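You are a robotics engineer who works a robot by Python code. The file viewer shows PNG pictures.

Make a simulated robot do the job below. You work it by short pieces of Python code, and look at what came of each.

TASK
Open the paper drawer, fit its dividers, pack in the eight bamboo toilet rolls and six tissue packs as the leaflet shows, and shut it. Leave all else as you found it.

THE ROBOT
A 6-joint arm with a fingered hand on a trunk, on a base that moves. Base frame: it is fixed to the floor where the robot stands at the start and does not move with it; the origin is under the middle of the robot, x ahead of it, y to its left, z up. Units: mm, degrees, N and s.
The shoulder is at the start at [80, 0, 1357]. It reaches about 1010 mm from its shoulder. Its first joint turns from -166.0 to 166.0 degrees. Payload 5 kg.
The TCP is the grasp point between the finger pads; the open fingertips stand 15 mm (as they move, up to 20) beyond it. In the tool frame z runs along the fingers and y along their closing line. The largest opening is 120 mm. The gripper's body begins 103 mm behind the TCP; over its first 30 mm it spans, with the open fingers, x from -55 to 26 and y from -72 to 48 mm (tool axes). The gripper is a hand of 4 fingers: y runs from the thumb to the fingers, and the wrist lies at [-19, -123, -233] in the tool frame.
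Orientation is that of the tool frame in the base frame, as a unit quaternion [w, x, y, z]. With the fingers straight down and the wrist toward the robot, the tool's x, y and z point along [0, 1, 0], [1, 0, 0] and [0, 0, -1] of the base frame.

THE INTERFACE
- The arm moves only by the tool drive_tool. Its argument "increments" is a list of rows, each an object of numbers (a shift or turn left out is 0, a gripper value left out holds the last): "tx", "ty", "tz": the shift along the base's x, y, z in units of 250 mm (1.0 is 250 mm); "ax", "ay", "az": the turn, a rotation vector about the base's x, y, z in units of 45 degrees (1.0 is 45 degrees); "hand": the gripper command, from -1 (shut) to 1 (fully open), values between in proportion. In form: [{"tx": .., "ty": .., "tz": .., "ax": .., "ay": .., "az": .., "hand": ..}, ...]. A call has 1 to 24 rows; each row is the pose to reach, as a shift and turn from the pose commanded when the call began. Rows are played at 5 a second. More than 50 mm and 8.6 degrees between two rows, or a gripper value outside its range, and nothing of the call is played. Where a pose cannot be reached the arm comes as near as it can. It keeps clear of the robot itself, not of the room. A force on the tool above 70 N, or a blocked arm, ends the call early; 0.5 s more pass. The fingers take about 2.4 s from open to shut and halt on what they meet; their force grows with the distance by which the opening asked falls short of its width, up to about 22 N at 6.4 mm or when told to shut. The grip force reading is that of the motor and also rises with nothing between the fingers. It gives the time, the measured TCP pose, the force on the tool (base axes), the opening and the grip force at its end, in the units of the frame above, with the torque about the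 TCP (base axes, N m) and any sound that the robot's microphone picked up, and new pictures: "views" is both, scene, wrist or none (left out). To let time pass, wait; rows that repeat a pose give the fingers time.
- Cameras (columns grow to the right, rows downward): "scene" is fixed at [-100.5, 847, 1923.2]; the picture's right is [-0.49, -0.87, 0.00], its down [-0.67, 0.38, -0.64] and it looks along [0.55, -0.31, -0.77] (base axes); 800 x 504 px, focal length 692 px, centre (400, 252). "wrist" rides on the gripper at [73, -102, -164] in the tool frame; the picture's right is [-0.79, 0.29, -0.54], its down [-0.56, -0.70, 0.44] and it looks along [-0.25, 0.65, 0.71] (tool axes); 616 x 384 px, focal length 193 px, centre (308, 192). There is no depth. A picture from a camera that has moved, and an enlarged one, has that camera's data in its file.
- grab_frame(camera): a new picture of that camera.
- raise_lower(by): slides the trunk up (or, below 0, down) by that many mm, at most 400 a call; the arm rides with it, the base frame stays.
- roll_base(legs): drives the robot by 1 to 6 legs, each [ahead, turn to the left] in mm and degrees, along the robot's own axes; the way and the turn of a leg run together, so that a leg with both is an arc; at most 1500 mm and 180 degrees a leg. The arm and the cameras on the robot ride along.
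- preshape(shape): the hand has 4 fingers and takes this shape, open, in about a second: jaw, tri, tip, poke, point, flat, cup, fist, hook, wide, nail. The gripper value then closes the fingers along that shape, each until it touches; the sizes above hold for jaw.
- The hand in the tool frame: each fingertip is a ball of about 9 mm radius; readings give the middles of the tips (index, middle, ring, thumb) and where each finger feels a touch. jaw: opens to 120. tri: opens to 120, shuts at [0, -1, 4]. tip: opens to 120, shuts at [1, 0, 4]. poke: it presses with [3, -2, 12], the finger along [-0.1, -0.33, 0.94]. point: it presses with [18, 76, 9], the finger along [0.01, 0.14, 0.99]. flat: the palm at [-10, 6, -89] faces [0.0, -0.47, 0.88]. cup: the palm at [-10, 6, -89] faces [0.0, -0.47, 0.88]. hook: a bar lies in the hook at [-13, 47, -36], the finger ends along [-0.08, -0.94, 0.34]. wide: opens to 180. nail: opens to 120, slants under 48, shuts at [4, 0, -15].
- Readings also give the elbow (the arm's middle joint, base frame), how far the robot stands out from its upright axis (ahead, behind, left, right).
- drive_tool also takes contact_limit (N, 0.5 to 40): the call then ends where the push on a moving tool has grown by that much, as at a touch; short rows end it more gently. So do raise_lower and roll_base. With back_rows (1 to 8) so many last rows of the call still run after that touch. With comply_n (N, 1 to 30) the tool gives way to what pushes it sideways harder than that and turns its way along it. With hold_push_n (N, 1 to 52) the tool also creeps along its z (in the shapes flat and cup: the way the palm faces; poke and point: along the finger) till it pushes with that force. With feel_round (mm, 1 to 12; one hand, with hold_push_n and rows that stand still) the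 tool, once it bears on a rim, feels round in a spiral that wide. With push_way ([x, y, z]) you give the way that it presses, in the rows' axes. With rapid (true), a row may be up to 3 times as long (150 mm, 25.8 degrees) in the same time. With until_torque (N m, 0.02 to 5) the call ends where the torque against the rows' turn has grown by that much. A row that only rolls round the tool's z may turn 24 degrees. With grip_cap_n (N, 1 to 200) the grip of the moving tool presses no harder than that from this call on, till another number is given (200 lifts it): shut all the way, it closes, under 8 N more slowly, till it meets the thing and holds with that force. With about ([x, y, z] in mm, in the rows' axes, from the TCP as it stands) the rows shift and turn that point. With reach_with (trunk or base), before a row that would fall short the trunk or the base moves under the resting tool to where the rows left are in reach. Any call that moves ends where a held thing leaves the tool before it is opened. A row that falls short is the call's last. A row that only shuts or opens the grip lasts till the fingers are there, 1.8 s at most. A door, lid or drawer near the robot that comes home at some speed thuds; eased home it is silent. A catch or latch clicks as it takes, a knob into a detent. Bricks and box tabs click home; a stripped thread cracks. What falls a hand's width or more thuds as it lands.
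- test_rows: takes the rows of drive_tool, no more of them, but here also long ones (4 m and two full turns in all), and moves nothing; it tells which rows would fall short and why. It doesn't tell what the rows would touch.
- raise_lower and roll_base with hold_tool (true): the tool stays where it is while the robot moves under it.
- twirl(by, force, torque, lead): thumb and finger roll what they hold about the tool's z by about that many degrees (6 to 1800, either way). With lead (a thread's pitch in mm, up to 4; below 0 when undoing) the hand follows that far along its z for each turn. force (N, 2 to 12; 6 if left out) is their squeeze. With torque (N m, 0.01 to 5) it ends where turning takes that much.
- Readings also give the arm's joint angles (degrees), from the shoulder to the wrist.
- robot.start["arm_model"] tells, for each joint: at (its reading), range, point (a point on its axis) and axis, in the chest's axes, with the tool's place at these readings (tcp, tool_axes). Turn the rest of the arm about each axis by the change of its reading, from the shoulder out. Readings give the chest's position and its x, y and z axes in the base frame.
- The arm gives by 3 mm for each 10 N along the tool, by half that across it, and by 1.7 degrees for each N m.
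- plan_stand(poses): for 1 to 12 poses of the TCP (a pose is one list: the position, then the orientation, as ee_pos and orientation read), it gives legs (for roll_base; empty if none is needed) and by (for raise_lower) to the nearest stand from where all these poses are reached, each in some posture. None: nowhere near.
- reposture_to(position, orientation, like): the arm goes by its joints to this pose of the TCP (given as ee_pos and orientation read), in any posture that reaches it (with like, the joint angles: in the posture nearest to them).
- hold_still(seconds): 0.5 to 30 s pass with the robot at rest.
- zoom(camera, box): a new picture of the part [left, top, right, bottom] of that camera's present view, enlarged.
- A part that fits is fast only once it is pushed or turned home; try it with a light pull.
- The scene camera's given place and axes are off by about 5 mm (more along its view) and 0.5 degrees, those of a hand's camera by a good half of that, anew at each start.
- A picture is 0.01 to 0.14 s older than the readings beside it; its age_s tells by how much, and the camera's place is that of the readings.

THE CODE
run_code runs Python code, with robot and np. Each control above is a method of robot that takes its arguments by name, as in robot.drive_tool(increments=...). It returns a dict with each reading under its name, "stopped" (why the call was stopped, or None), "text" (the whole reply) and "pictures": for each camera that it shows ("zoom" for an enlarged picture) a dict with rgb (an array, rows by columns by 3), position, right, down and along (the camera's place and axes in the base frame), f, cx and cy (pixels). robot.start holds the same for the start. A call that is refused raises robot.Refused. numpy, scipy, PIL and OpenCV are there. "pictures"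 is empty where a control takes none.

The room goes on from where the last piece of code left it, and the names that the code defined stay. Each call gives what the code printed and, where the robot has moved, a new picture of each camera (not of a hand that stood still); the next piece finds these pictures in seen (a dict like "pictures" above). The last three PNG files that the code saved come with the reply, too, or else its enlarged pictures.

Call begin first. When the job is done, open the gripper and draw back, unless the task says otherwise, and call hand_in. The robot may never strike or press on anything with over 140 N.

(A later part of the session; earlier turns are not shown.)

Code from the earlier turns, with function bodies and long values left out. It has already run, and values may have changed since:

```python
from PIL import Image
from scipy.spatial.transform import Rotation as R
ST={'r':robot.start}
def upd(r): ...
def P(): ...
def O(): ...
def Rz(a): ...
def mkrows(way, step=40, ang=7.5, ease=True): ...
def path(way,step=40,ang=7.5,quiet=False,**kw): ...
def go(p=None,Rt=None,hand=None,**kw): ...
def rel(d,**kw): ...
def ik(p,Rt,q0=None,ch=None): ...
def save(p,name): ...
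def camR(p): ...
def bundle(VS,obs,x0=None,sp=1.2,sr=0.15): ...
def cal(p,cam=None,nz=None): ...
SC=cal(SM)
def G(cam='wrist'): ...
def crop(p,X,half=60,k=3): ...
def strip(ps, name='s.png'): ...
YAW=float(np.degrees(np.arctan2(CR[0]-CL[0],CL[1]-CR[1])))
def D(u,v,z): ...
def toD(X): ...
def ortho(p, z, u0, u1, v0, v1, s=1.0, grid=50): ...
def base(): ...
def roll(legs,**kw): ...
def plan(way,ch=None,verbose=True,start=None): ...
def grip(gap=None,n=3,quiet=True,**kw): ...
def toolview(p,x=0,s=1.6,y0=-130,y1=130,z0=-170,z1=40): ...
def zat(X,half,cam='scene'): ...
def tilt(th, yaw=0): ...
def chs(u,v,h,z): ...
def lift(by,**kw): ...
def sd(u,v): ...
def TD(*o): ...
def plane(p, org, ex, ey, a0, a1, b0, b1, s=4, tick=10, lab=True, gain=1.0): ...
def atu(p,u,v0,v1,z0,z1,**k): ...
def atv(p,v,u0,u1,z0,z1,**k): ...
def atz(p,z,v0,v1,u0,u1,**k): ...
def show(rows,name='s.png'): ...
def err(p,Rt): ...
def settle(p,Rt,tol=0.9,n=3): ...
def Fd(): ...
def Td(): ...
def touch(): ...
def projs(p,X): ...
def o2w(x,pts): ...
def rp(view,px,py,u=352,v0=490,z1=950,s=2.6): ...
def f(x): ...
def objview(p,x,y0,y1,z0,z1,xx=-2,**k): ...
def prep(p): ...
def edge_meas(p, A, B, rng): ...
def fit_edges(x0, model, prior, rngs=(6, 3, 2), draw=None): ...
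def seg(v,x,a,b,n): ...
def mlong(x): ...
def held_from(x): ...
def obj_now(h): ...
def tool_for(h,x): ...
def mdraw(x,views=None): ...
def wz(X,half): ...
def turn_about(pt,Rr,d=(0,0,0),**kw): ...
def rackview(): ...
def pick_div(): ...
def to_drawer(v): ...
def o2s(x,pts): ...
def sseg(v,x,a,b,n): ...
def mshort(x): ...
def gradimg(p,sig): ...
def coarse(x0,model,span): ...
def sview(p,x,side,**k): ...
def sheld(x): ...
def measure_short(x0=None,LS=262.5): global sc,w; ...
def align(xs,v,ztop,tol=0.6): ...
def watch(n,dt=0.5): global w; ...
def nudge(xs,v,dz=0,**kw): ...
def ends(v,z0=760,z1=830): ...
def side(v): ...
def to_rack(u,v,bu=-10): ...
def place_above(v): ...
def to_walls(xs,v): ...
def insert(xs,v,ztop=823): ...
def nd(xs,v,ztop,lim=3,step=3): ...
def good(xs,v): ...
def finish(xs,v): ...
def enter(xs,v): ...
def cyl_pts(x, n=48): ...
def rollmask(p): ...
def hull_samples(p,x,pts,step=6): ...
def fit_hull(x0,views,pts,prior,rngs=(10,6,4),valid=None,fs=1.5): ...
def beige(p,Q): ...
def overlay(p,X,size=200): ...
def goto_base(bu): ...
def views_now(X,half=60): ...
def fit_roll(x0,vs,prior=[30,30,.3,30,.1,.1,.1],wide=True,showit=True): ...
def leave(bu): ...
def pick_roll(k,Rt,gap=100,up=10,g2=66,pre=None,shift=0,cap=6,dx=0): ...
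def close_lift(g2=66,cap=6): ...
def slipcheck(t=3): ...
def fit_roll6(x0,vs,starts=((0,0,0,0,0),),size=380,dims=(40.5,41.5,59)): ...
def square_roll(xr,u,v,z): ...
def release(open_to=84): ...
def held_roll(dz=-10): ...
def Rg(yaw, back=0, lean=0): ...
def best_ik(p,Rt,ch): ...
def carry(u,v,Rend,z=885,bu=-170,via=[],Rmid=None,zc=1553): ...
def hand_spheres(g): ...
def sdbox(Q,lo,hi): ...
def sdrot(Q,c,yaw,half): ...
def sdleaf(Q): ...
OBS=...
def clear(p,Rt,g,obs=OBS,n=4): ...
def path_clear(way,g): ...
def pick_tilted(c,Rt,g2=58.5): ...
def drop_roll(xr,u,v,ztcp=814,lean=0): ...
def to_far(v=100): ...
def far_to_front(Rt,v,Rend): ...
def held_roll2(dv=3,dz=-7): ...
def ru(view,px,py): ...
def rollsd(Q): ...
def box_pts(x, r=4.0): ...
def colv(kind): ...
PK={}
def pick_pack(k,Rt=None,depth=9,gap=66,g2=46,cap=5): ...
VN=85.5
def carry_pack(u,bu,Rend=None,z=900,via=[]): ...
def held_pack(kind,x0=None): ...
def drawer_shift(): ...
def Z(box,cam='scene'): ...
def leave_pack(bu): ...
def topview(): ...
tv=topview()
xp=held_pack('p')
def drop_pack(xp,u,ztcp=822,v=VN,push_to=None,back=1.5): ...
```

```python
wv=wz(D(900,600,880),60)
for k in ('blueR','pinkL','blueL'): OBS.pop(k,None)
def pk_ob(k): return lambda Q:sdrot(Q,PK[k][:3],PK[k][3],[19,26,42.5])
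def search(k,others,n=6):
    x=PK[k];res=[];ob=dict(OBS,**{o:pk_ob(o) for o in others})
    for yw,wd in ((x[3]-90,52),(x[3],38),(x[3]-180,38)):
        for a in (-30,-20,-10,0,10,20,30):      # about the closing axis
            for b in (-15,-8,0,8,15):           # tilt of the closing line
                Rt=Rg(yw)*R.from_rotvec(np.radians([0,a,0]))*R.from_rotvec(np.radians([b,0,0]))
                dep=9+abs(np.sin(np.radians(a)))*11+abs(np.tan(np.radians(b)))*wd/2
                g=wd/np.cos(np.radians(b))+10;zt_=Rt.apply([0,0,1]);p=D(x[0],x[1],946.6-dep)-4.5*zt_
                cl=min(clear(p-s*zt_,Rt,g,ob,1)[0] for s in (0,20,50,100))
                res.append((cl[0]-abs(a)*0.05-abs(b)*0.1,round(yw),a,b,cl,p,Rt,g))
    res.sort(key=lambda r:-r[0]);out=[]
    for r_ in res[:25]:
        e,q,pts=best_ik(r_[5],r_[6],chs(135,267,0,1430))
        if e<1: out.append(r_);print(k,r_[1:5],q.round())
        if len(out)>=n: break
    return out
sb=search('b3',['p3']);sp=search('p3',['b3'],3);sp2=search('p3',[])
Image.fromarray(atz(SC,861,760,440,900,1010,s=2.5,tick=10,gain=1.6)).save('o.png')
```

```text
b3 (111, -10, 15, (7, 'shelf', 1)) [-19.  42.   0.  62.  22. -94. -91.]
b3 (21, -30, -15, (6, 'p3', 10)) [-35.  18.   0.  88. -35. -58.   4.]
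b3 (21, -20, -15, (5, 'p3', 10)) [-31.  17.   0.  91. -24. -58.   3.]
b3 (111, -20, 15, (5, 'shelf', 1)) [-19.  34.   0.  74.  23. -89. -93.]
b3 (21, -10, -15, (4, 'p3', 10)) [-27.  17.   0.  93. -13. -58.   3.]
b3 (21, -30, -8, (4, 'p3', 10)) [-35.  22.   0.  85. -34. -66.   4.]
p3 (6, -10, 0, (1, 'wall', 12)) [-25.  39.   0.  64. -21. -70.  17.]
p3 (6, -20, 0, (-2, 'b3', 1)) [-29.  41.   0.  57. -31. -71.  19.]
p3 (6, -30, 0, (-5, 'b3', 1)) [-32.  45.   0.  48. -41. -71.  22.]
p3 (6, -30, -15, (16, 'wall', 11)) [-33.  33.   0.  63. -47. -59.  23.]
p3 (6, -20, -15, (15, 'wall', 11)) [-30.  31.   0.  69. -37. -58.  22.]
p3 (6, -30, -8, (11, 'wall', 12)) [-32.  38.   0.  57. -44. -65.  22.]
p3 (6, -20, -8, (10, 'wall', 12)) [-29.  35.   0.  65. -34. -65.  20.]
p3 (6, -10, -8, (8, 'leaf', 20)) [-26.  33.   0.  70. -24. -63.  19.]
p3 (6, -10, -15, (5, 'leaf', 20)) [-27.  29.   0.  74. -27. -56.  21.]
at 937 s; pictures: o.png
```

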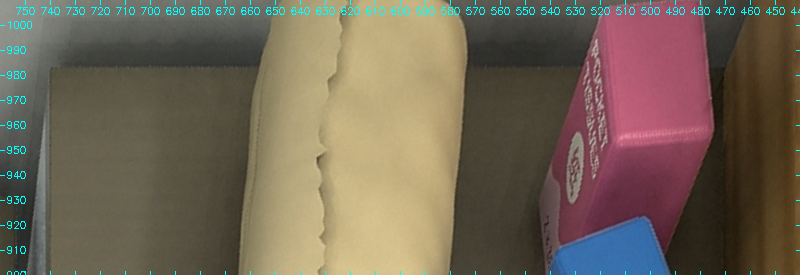

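```python
def grasp_pose(k,a,b,yw=None,wd=52,d0=9):
    x=PK[k];yw=x[3]-90 if yw is None else yw
    Rt=Rg(yw)*R.from_rotvec(np.radians([0,a,0]))*R.from_rotvec(np.radians([b,0,0]))
    dep=d0+abs(np.sin(np.radians(a)))*11+abs(np.tan(np.radians(b)))*wd/2
    return D(x[0],x[1],946.6-dep)-4.5*Rt.apply([0,0,1]),Rt,wd/np.cos(np.radians(b))+10
def pick_at(p,Rt,g,ob,pre=[],cap=5):
    zt_=Rt.apply([0,0,1]);way=pre+[(p-110*zt_,Rt,None),(p-40*zt_,Rt,None)]
    pc=min(clear(q,Rq,g,ob,1)[0] for q,Rq,h in mkrows(way,20,5));print(pc)
    assert plan(way+[(p,Rt,None)]) and pc[0]>4;grip(g);path(way,step=25,ang=6,quiet=True);settle(p-40*zt_,Rt,tol=1.0,n=2)
    r=go(p,Rt,contact_limit=2,step=6,quiet=True)
    if r['stopped']: return False
    r=upd(robot.drive_tool(increments=[{'hand':float(q/60-1)} for q in list(np.linspace(g-3,45,5))+[45]*4],grip_cap_n=cap))
    print(toD(P()),r['finger_gap'],r['grip_force'],Fd(),touch())
    r=rel([0,0,12],contact_limit=5,step=4,quiet=True);r=upd(robot.hold_still(seconds=1));print(r['finger_gap'],r['grip_force'],r.get('mean force'),touch())
    return True
go(D(400,450,1050),Rg(10),quiet=True)
goto_base(135);upd(robot.raise_lower(by=float(1430-ST['r']['chest position'][2]),hold_tool=True));print(base(),toD(P()))
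p,Rt,g=grasp_pose('b3',-20,-15);pb,Rb=p,Rt
pick_at(p,Rt,g,dict(OBS,p3=pk_ob('p3')),pre=[(D(700,580,1050),Rg(15,8,10),None)])
b=Z([220,170,370,320],'wrist');save(b,'b.png')
```

```text
[134.16 266.36  -0.  ] [ 645.23  453.09 1050.7 ]
(33, 'p3', 10)
maxerr 0.0 min [ -41.   13.    0.   91.  -26. -104.    0.] max [-31.  21.   0. 127. -16. -58.  10.] elbow zmin 1043
at [807.88 546.93 967.5 ] rot err [ 0.44 -0.29  0.23]
[820.23 538.13 930.9 ] 49.9 5.2 [-0.08  0.11  0.7 ] ['touch: [[10.7, 28.2, 2.7], [-10.9, 28.2, 3.2], -, [0.2, -27.0, 6.3]]']
48.5 4.9 [0.16, 0.21, -0.6] ['touch: [[11.8, 28.3, 3.4], [-11.3, 27.8, 2.4], -, [0.0, -27.7, 5.4]]']
at 954 s; pictures: scene, wrist, b.png
```

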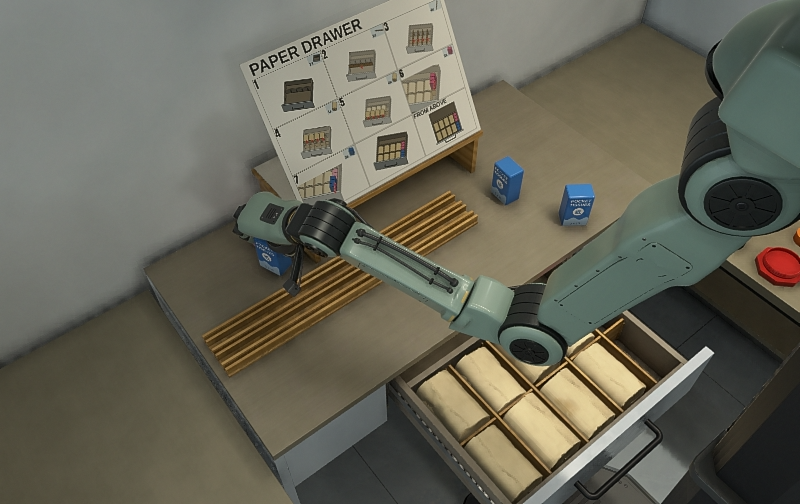

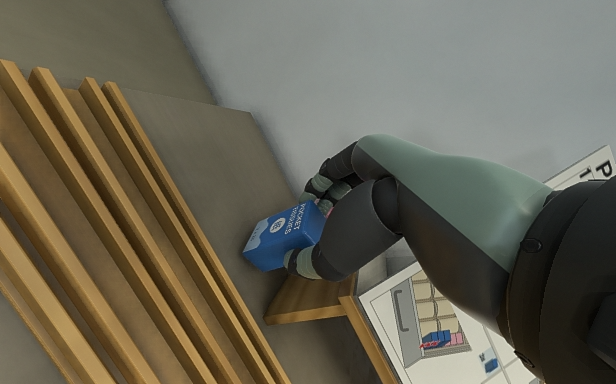

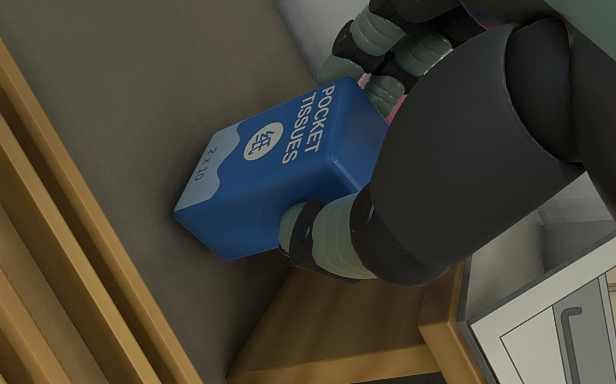

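```python
Rb2=Rz(-21)*Rb
way=[(P()+D(-15,5,50),Rb,None),(D(720,560,1000),Rb2,None),(D(600,580,990),Rb2,None),(D(600,580,955),Rb2,None)]
assert plan(way);path(way,step=20,ang=6,quiet=True);upd(robot.hold_still(seconds=0.5))
c=toD(P())+Rz(-21).apply(PK['b3'][:3]-toD(pb))
xp=held_pack('b',np.r_[c,90,0,0])
```

```text
maxerr 0.0 min [-60.   8.   0. 101. -53. -97.   0.] max [-32.  18.   0. 112. -23. -68.  36.] elbow zmin 1032
[602.54 580.89 955.4 ] [607.37 578.92 927.26  91.19  -1.7    0.79] 0.31
at 959 s; pictures: scene, wrist, r.png
```

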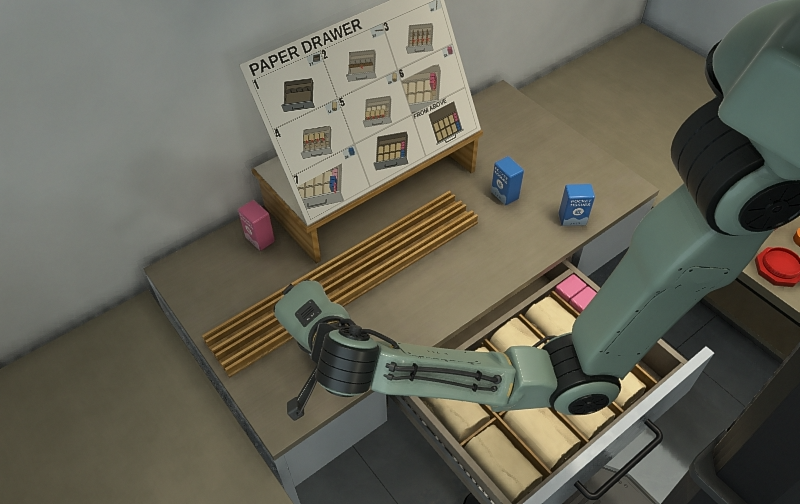

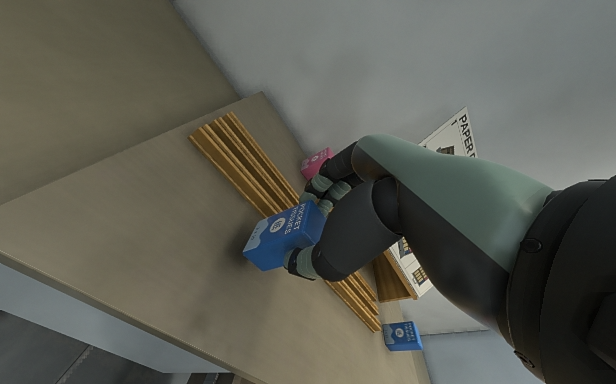

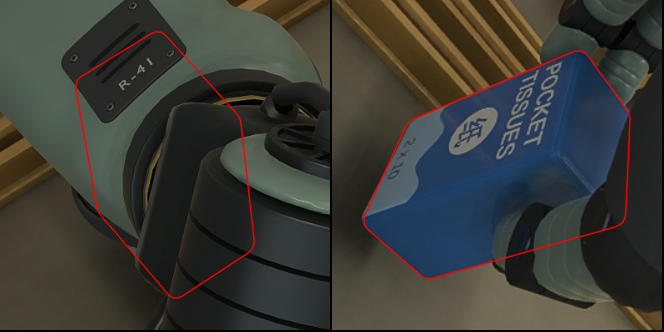

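```python
r=rel([0,0,904.1-xp[2]-1.0],contact_limit=1.8,step=2,quiet=True);print(toD(P()),Fd())
r=upd(robot.drive_tool(increments=[{'hand':float(g/60-1)} for g in (53,57,61,66,70,70,70)]))
go(P()-60*O().apply([0,0,1]),step=10,quiet=True);rel([0,0,50],quiet=True)
PK['b3']=np.r_[xp[0],xp[1],904.1,xp[3],19,26,42.5]
p,Rt,g=grasp_pose('p3',-20,-8);pb,Rb=p,Rt
pick_at(p,Rt,g,dict(OBS,b3=pk_ob('b3')),pre=[(D(720,600,1050),Rt,None)])
b=Z([220,170,370,320],'wrist');save(b,'b.png')
```

```text
clock:962.0 | ee_pos:[510.7, 663.0, 932.6] | wrist_force:[1.1, -0.1, 0.6] | ft_torque:[0.01, 0.01, 0.0] | finger_gap:48.5 | grip_force:4.8 | joint angles:[-59.7, 6.9, 0.0, 104.6, -52.0, -91.0, 39.5] | elbow:[206.7, 379.1, 1030.1] | STOP: stopped in row 13: the force on the tool changed by as much as was asked; the commanded pose now lies on the row's line, as far along as the tool got
    ['touch: [[10.6, 28.1, 3.4], [-11.0, 28.1, 3.1], -, [0.0, -27.1, 6.6]]', "joints allow a turn about the tool's z of: [50.0, -120.0]", "stopped in row 13: the force on the tool changed by as much as was asked; the commanded pose now lies on the row's line, as far along as the tool got"]
[602.09 581.26 932.6 ] [ 1.07 -0.26  0.6 ]
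(17, 'wall', 12)
maxerr 0.0 min [ -57.   18.    0.   65.  -50. -101.   15.] max [-29.  39.   0. 111. -33. -65.  23.] elbow zmin 1054
at [896.61 539.89 970.7 ] rot err [ 0.24 -0.04  0.25]
[905.17 523.96 935.1 ] 50.1 5.2 [ 0.29 -0.75 -0.9 ] ['touch: [[11.5, 26.6, 3.6], [-10.9, 27.3, 2.2], -, [-0.8, -26.1, 4.3]]']
50.1 5.1 [-0.04, -0.26, -0.5] ['touch: [[11.7, 26.7, 3.8], [-11.0, 26.6, 3.5], -, [-0.1, -26.3, 3.5]]']
at 980 s; pictures: scene, wrist, b.png
```

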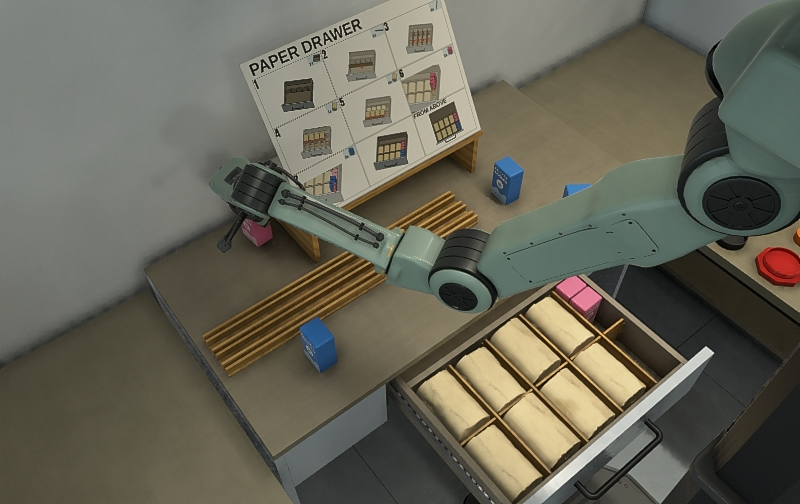

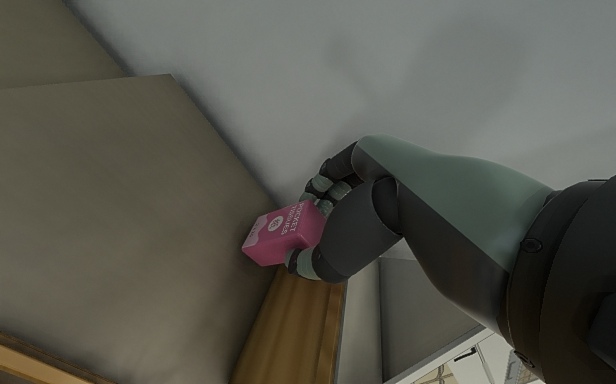

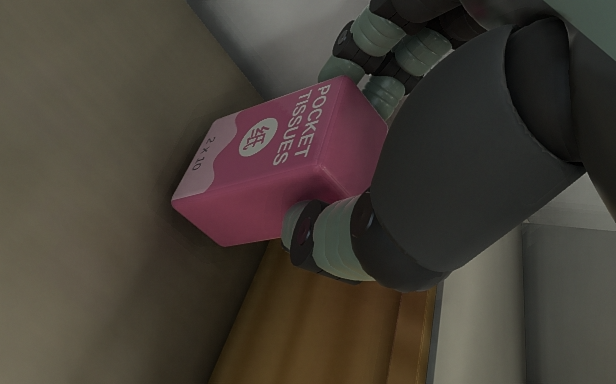

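```python
Rend=Rz(-96)*Rb
for bu in (-100,-150,-200,-250):
    o=[]
    for z in (820,900,930):
        q,e,pts=ik(D(382,85.5,z),Rend,[10,15,0,70,-35,-90,85],chs(bu,267,0,1553));o.append((round(e),q.round()))
    print(bu,*o)
way=[(P()+D(-15,30,30),Rb,None),(D(800,580,1030),Rb,None),(D(700,520,1050),Rb,None)]
print(min(clear(q,Rq,52,dict(OBS,b3=pk_ob('b3')),1)[0] for q,Rq,h in mkrows(way,20,5)));assert plan(way);r=path(way,step=20,quiet=True);print(r['finger_gap'])
```

```text
-100 (0, array([  3.,  16.,   0.,  56., -46., -89.,  87.])) (0, array([   3.,   12.,    0.,   76.,  -47., -100.,   75.])) (0, array([   3.,   11.,    0.,   81.,  -48., -103.,   71.]))
-150 (0, array([  3.,  26.,   0.,  39., -46., -85.,  92.])) (0, array([  3.,  20.,   0.,  64., -46., -97.,  78.])) (0, array([   3.,   19.,    0.,   70.,  -47., -101.,   74.]))
-200 (12, array([  3.,  41.,   0.,  12., -48., -75., 101.])) (0, array([  3.,  29.,   0.,  48., -46., -94.,  83.])) (0, array([  3.,  28.,   0.,  56., -46., -98.,  78.]))
-250 (41, array([  3.,  43.,   0.,  12., -47., -73., 100.])) (2, array([  3.,  48.,   0.,  12., -46., -81.,  95.])) (0, array([  3.,  40.,   0.,  35., -46., -92.,  85.]))
(17, 'wall', 12)
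maxerr 0.0 min [-42.  18.   0.  69. -38. -98.  10.] max [-32.  37.   0. 115. -34. -71.  19.] elbow zmin 1055
48.2
at 984 s; pictures: scene, wrist
```

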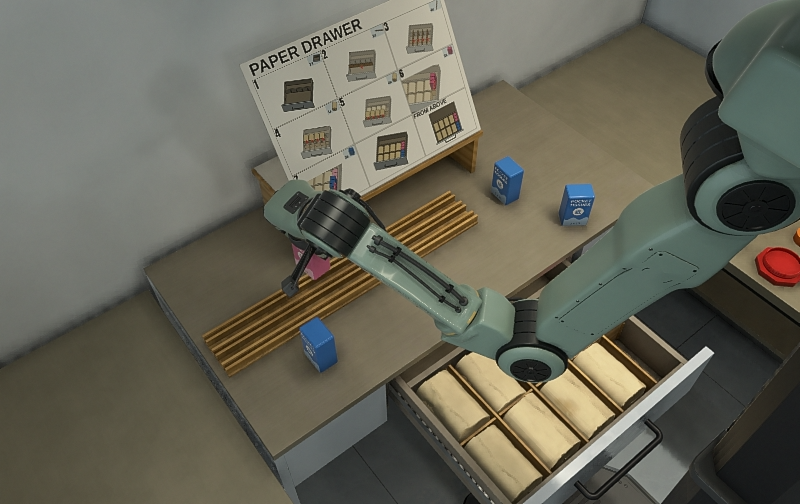

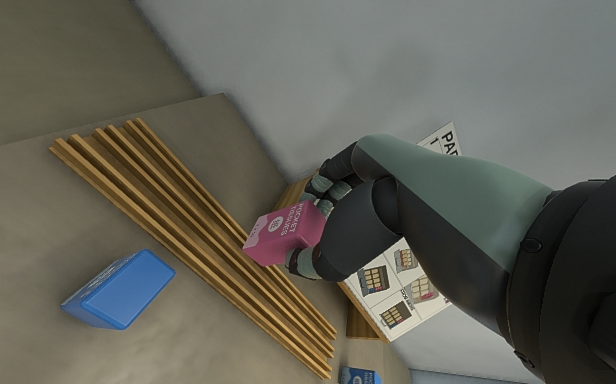

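```python
way=[(D(670,250,1050),Rz(-20)*Rb,None)]
assert plan(way);path(way,step=30,quiet=True)
upd(robot.raise_lower(by=float(1553-ST['r']['chest position'][2]),hold_tool=True));goto_base(-120)
way=[(D(400,130,1010),Rz(-40)*Rb,None),(D(385,100,930),Rz(-70)*Rb,None),(D(382,VN,895),Rend,None)]
assert plan(way);path(way,step=25,ang=6,quiet=True);r=upd(robot.hold_still(seconds=0.5));print(r['finger_gap'],touch())
c=toD(P())+Rz(-96).apply(PK['p3'][:3]-toD(pb))
xp=held_pack('p',np.r_[c,0,0,0])
```

```text
maxerr 0.0 min [ -37.    5.    0.  121.  -38. -100.    2.] max [-13.  14.   0. 134. -33. -99.   9.] elbow zmin 1028
maxerr 0.0 min [ -8.  -5.   0.  69. -48. -98.  17.] max [  3.  16.   0. 118. -35. -77.  77.] elbow zmin 1144
48.5 ['touch: [[11.2, 27.2, 3.6], [-12.2, 26.3, 4.1], -, [0.4, -25.7, 4.1]]']
[382.55  84.51 894.6 ] [384.48  81.26 861.75   0.95  -0.75   0.47] 0.81
at 995 s; pictures: scene, wrist, r.png
```

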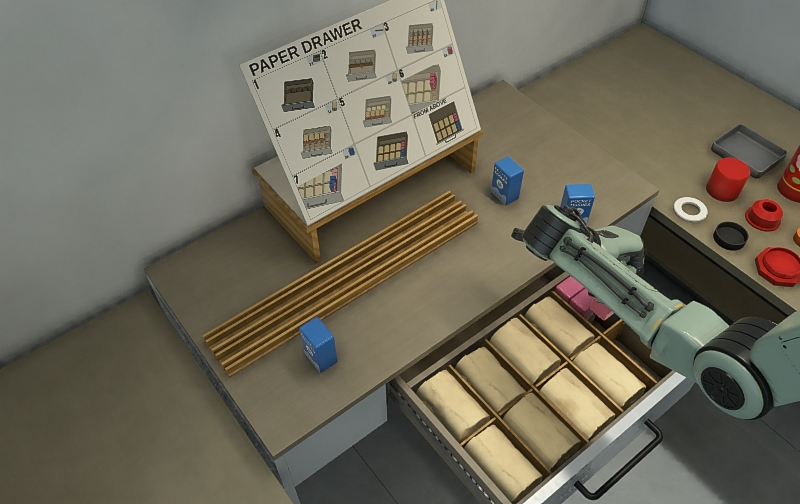

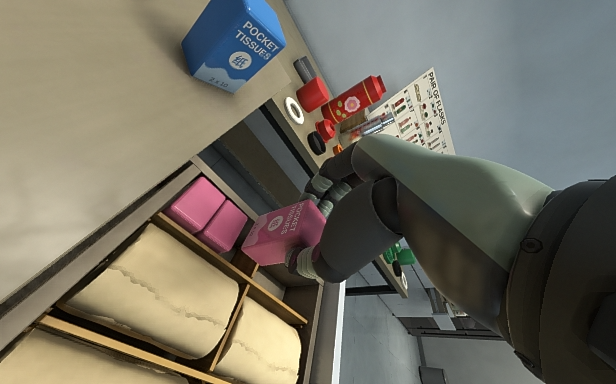

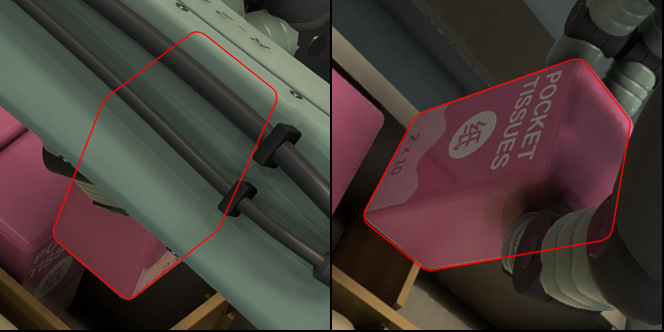

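```python
DO={'wallR':lambda Q:sdbox(Q,[210,43,720],[600,55.1,806]),'div':lambda Q:sdbox(Q,[222,116,720],[487,120,796]),'p2':lambda Q:sdbox(Q,[406,62,727],[483,115,812]),
    'front':lambda Q:sdbox(Q,[192,18,700],[210,513,844]),'desk':OBS['desk'],'roll':lambda Q:np.hypot(Q[:,1]-163,Q[:,2]-768)-41}
off=toD(P())-xp[:3]
for z in (826,824,822,820,818): print(z,clear(D(382+off[0],VN+off[1],z),O(),60,DO,3))
```

```text
826 [(6, 'wallR', 6), (9, 'roll', 0), (11, 'div', 0)]
824 [(4, 'wallR', 6), (7, 'roll', 0), (9, 'div', 0)]
822 [(2, 'wallR', 6), (6, 'roll', 0), (7, 'div', 0)]
820 [(0, 'wallR', 6), (4, 'roll', 0), (6, 'div', 0)]
818 [(-2, 'wallR', 6), (3, 'roll', 0), (4, 'div', 0)]
at 995 s; pictures: none, as the robot has not moved
```

```python
if drop_pack(xp,382.5,ztcp=820.5):
    way=[(D(385,100,930),Rz(-70)*Rb,None),(D(420,330,1050),Rg(-10),None)]
    assert plan(way);path(way,quiet=True);tv=topview()
    goto_base(-40)
    pick_pack('b1',depth=9.5)
    show([[tv,Z([220,170,370,320],'wrist')['rgb']]])
```

```text
[382.15  91.34 821.3 ] [-0.1, -0.03, -0.44] 48.8
maxerr 0.0 min [-11.  -3.   0.  75. -48. -95.  18.] max [  2.  12.   0. 121. -13. -85.  71.] elbow zmin 1144
maxerr 0.0 min [   2.   -1.    0.   53.    1. -103.  -95.] max [ 40.  33.   0. 121.  38. -83.  -2.] elbow zmin 1145
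at [558.37  -1.5  971.1 ] rot err [-0.04 -0.11 -0.01]
[558.41  -2.62 942.4 ] 48.0 5.1 [0. 0. 0.] ['touch: [[11.3, 25.9, 5.0], [-12.3, 25.6, 4.7], -, [0.1, -25.3, 3.9]]']
48.0 5.4 [0.26, 0.06, -0.34] ['touch: [[10.5, 26.4, 5.1], [-11.7, 26.3, 4.4], -, [0.4, -25.1, 4.4]]']
at 1020 s; pictures: scene, wrist, s.png
```

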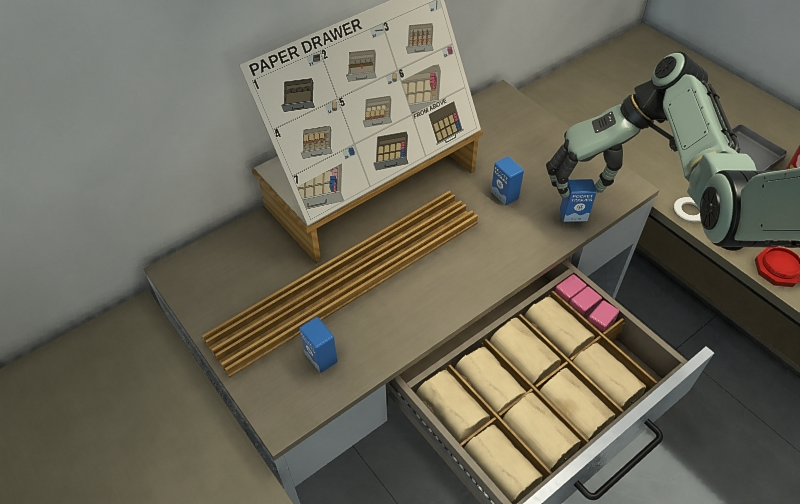

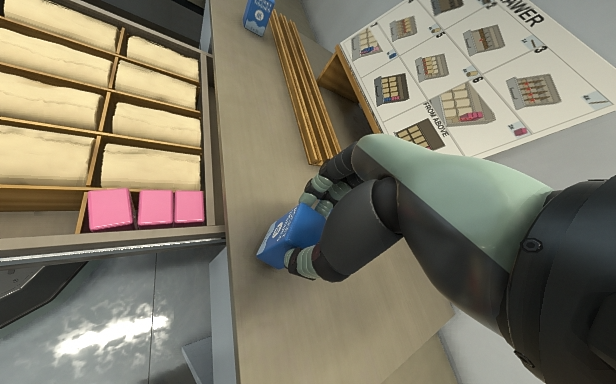

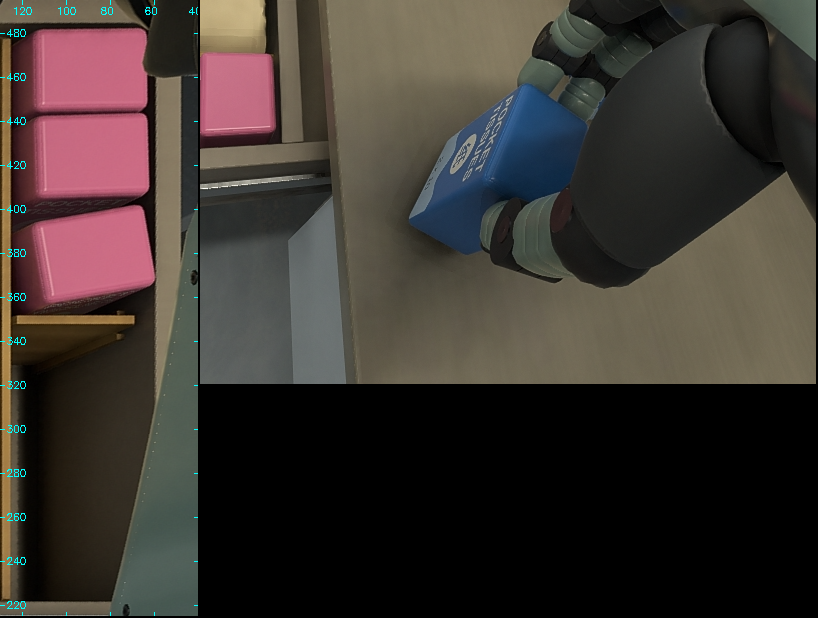

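```python
carry_pack(318,-190)
xp=held_pack('b')
if abs(xp[0]-318)<6 and abs(xp[1]-VN)<6 and drop_pack(xp,320,push_to=332,back=0.5):
    a=leave_pack(-20);pick_pack('b2',depth=9.5);show([[topview()]])
```

```text
maxerr 0.0 min [  8.  -5.   0.  90. -37. -89.   8.] max [ 18.   5.   0. 121.  -6. -75.  81.] elbow zmin 1141
48.2 ['touch: [[11.0, 25.7, 4.9], [-12.4, 26.1, 3.5], -, [-0.1, -26.0, 3.0]]']
[315.7   87.01 902.5 ] [315.86  86.02 863.82  -0.39   0.76   0.11] 0.73
[319.92  85.47 821.8 ] [0.34, -0.35, -0.45] 48.2
[331.86  85.53 819.7 ] [-0.27  0.24 -0.3 ]
maxerr 0.0 min [ -1.  10.   0.  66.  -6. -81. -22.] max [ 24.  27.   0. 107.  13. -57.   9.] elbow zmin 1159
at [692.5   58.65 971.9 ] rot err [-0.5  -0.11 -0.07]
[693.7   58.57 941.4 ] 48.9 4.7 [ 0.08  1.2  -0.6 ] ['touch: [[11.1, 26.8, 5.4], [-10.5, 25.9, 4.2], -, [0.1, -25.2, 2.7]]']
48.9 4.7 [0.05, 0.21, -0.5] ['touch: [[10.9, 26.8, 4.6], [-10.5, 26.2, 3.8], -, [-0.2, -26.3, 2.8]]']
at 1057 s; pictures: scene, wrist, r.png, s.png
```

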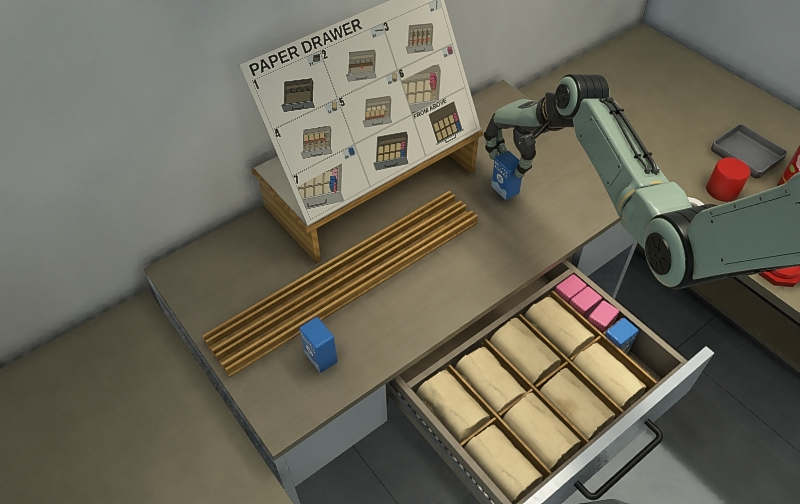

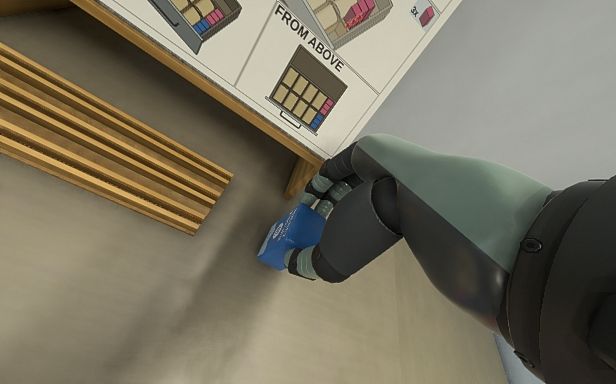

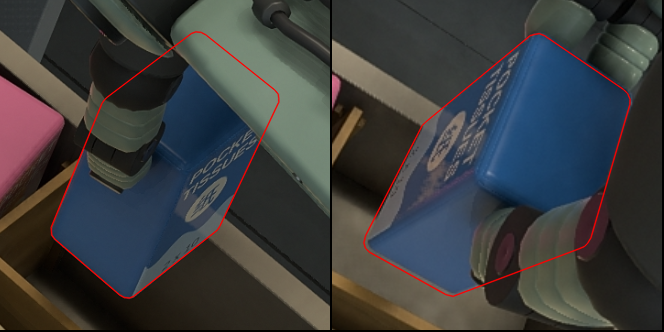

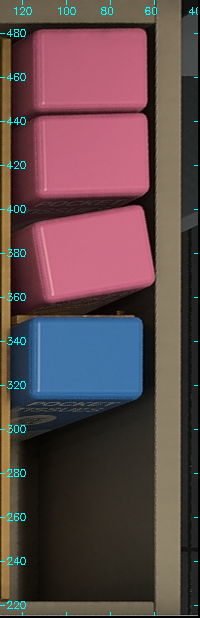

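```python
c=toD(P())
carry_pack(280,-220,via=[(D(c[0]-15,c[1],1000),None,None),(D(c[0]-40,c[1],1050),None,None)])
xp=held_pack('b')
if abs(xp[0]-280)<6 and abs(xp[1]-VN)<6 and drop_pack(xp,282,push_to=294,back=1.0):
    a=leave_pack(-50);tv=topview()
    go(D(520,480,1040),Rg(-10),quiet=True);upd(robot.hold_still(seconds=0.5))
    vs=[zat(D(*PK['b3'][:3]),45),wz(D(*PK['b3'][:3]),45)]
    y,e=fit_hull(PK['b3'][[0,1,3]],vs,lambda y:box_pts(np.r_[y[:2],904.1,y[2],19,26,42.5]),[10,10,10],rngs=(30,15,8,4),valid=colv('b'),fs=2)
    PK['b3']=np.r_[y[:2],904.1,y[2],19,26,42.5];print(PK['b3'],e)
    show([[tv]+[overlay(p,box_pts(PK['b3']),250) for p in vs]])
```

```text
maxerr 0.0 min [  9.  -6.   0.  91. -37. -89.   8.] max [ 19.   3.   0. 122.  -6. -75.  81.] elbow zmin 1142
49.3 ['touch: [[10.7, 26.3, 3.9], [-10.8, 26.0, 4.1], -, [0.0, -26.2, 2.1]]']
[279.25  85.21 900.3 ] [280.37  84.6  861.67  -0.55  -0.61   1.57] 0.61
[282.8   86.71 822.4 ] [-0.02, -0.13, -0.28] 49.3
[292.53  88.2  821.8 ] [-1.12 -0.04 -1.  ]
[606.22 579.16 904.1   90.87  19.    26.    42.5 ] 1.0677769969530033
at 1083 s; pictures: scene, wrist, r.png, s.png
```

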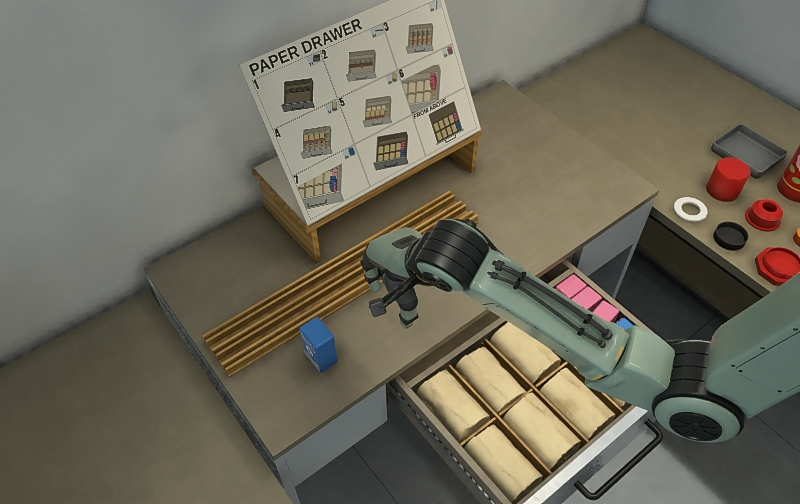

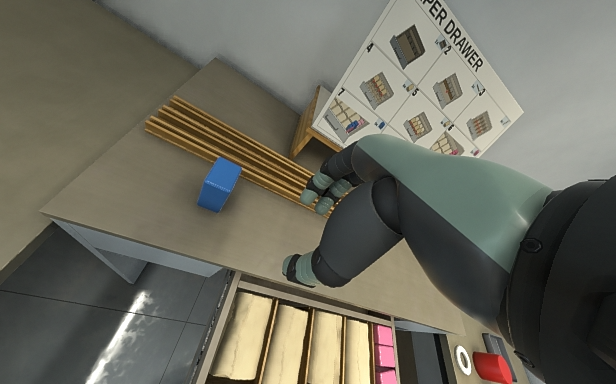

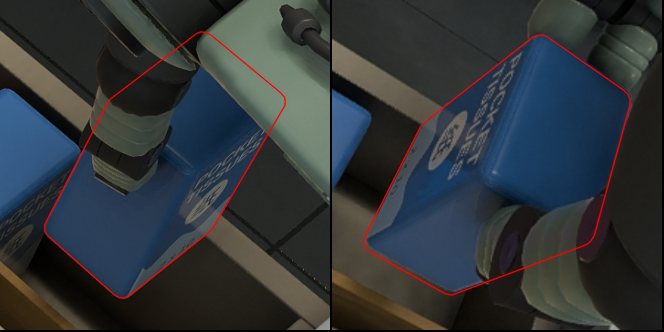

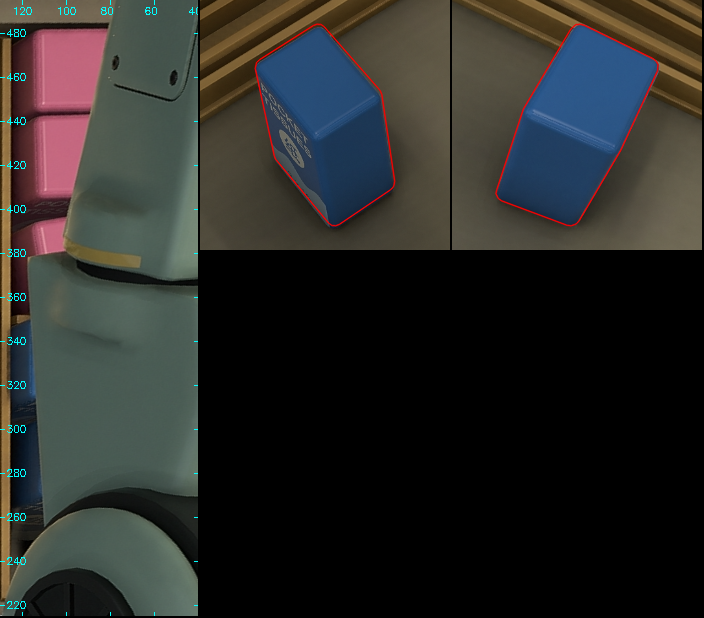

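```python
pick_pack('b3',depth=9.5)
c=toD(P())
path([(D(c[0],c[1],1020),None,None),(D(560,60,1040),Rg(-20),None)],step=30,quiet=True)
tv=topview();wv=wz(D(290,85,800),60)
show([[tv,atz(wv,810,130,40,215,495,s=2.2,tick=20)]])
```

```text
maxerr 0.0 min [-32.  14.   0.  70. -22. -84.  31.] max [-30.  24.   0. 100. -19. -62.  36.] elbow zmin 1167
at [607.   577.51 971.7 ] rot err [0.33 0.14 0.02]
[604.91 579.84 943.2 ] 48.9 5.0 [-0.75 -0.29 -0.5 ] ['touch: [[11.6, 26.2, 5.1], [-11.5, 26.1, 4.0], -, [0.1, -26.6, 3.7]]']
48.7 5.2 [-0.1, -0.1, -0.45] ['touch: [[10.7, 26.4, 5.4], [-11.3, 25.3, 4.4], -, [0.5, -26.4, 1.7]]']
Traceback (most recent call last):
  File "code146", line 5, in <module>
    tv=topview();wv=wz(D(290,85,800),60)
                    ~~^^^^^^^^^^^^^^^^^^
  File "code50", line 6, in wz
    return Z([u-half*a,v-half,u+half*a,v+half],'wrist')
  File "code132", line 4, in Z
    return cal(robot.zoom(camera=cam,box=[float(i) for i in b])['pictures']['zoom'],cam)
               ~~~~~~~~~~^^^^^^^^^^^^^^^^^^^^^^^^^^^^^^^^^^^^^^
Refused: the box must be [left, top, right, bottom]
at 1099 s; pictures: scene, wrist, 1574_zoom.png
```

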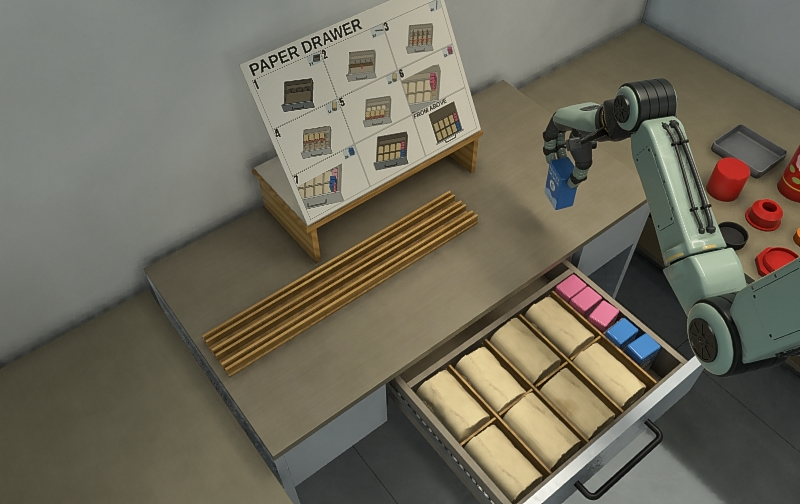

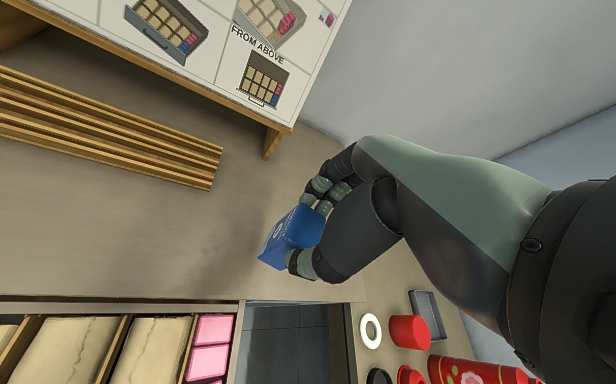

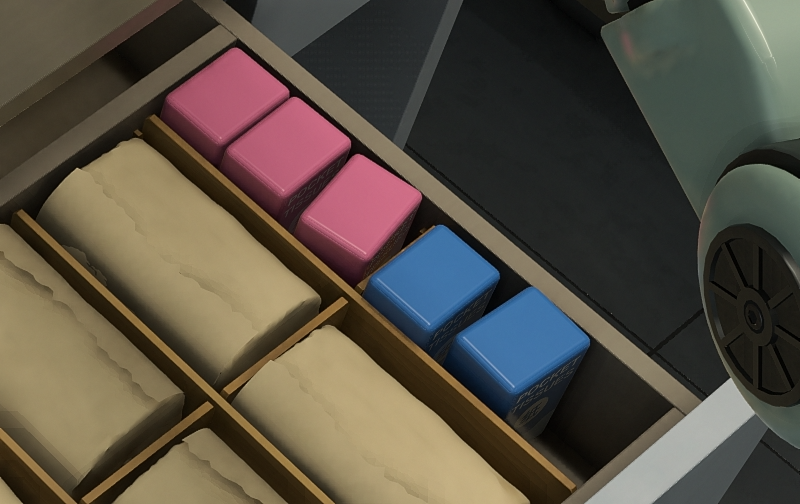

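```python
z=zat(D(290,85,800),42)
show([[atz(z,810,130,40,205,365,s=4,tick=10),atz(z,806,130,40,205,365,s=4,tick=10)]])
```

```text
at 1099 s; pictures: s.png
```

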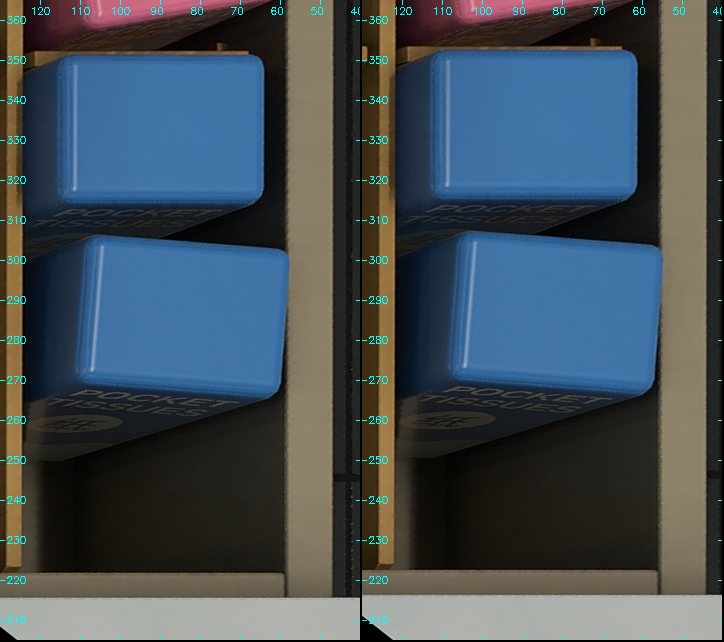

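```python
carry_pack(246,-240,via=[(P()+[0,0,5],None,None)])
xp=held_pack('b')
```

```text
maxerr 0.0 min [  9.  -9.   0.  93. -37. -88.   8.] max [ 20.   1.   0. 123.  -5. -74.  81.] elbow zmin 1145
48.6 ['touch: [[10.7, 26.3, 4.4], [-11.4, 26.1, 3.9], -, [-0.2, -25.3, 2.8]]']
[248.45  83.39 900.4 ] [248.15  83.81 858.21  -0.42   1.35   1.41] 0.54
at 1107 s; pictures: scene, wrist, r.png
```

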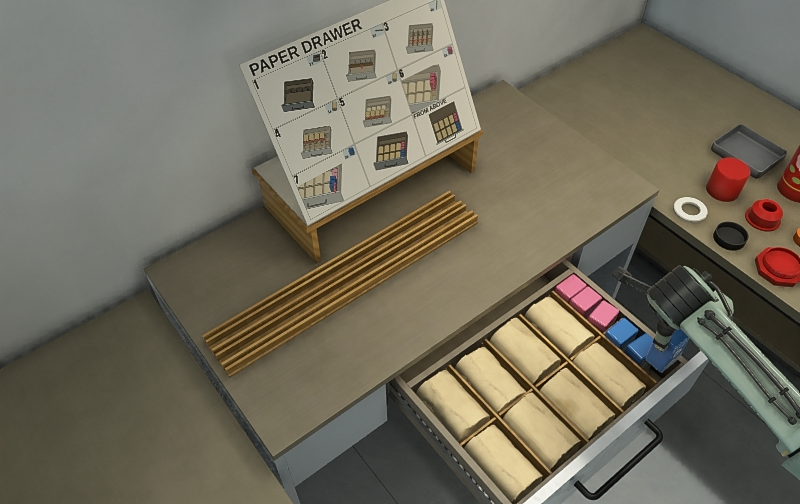

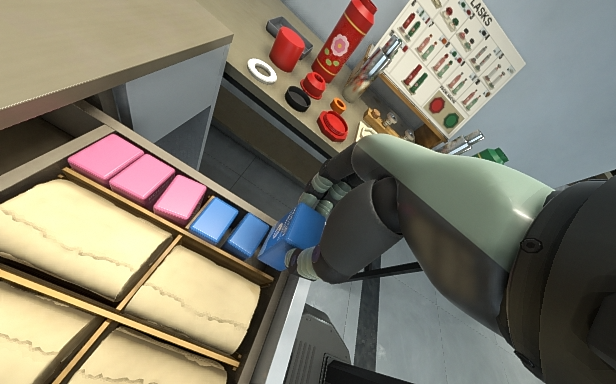

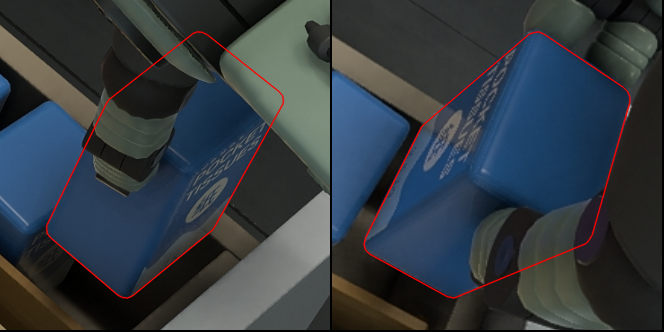

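```python
if drop_pack(xp,244.8,v=84.5,push_to=255,back=2.0):
    c=toD(P());way=[(D(c[0]+20,100,930),Rg(-60),None),(D(380,-20,1000),Rg(-10),None)]
    assert plan(way);path(way,quiet=True)
    z=zat(D(355,85,800),62);show([[atz(z,809,130,40,215,495,s=2.2,tick=20),z['rgb']]])
```

```text
clock:1110.5 | ee_pos:[229.6, 121.0, 843.5] | wrist_force:[-0.8, -0.3, 0.1] | ft_torque:[0.02, 0.03, 0.07] | finger_gap:48.5 | grip_force:5.2 | joint angles:[8.3, 0.9, 0.0, 83.5, -38.3, -79.5, 87.9] | elbow:[-150.0, 238.2, 1146.9] | STOP: stopped in row 13: the force on the tool changed by as much as was asked; the commanded pose now lies on the row's line, as far along as the tool got
    ['touch: [[11.5, 26.2, 4.8], [-10.9, 26.1, 4.5], -, [-0.1, -26.0, 3.7]]', "joints allow a turn about the tool's z of: [100.0, -230.0]", "stopped in row 13: the force on the tool changed by as much as was asked; the commanded pose now lies on the row's line, as far along as the tool got"]
[244.91  86.14 843.8 ] [0.16, -0.01, -0.33] 48.5
at 1111 s; pictures: scene, wrist
```

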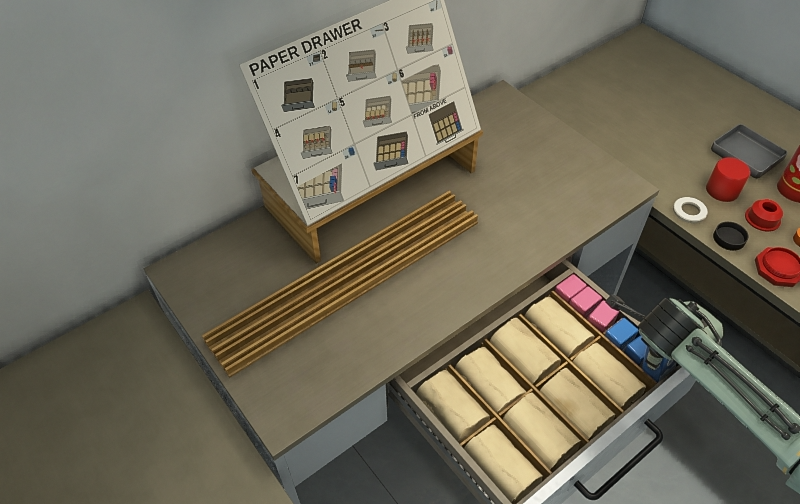

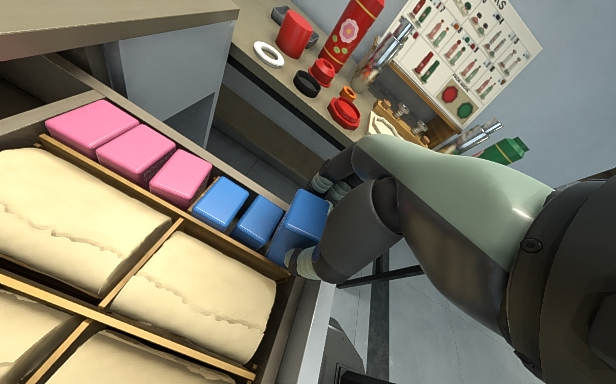

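```python
r=rel(D(8,0,0),contact_limit=2,step=1.5,quiet=True);print(toD(P()),Fd())
r=rel([0,0,823-P()[2]],contact_limit=2.5,step=3,quiet=True);print(toD(P()),Fd(),touch())
b=Z([190,150,380,320],'wrist');show([[b['rgb'],zat(D(260,85,820),42)['rgb'][60:444,100:700]]])
```

```text
[250.22  87.17 842.8 ] [ 0.38 -0.16  0.  ]
[249.75  86.74 825.5 ] [-0.62 -0.11 -1.1 ] ['touch: [[10.9, 25.9, 4.8], [-10.9, 25.7, 4.3], -, [-0.8, -26.2, 3.8]]']
at 1114 s; pictures: scene, wrist, s.png
```

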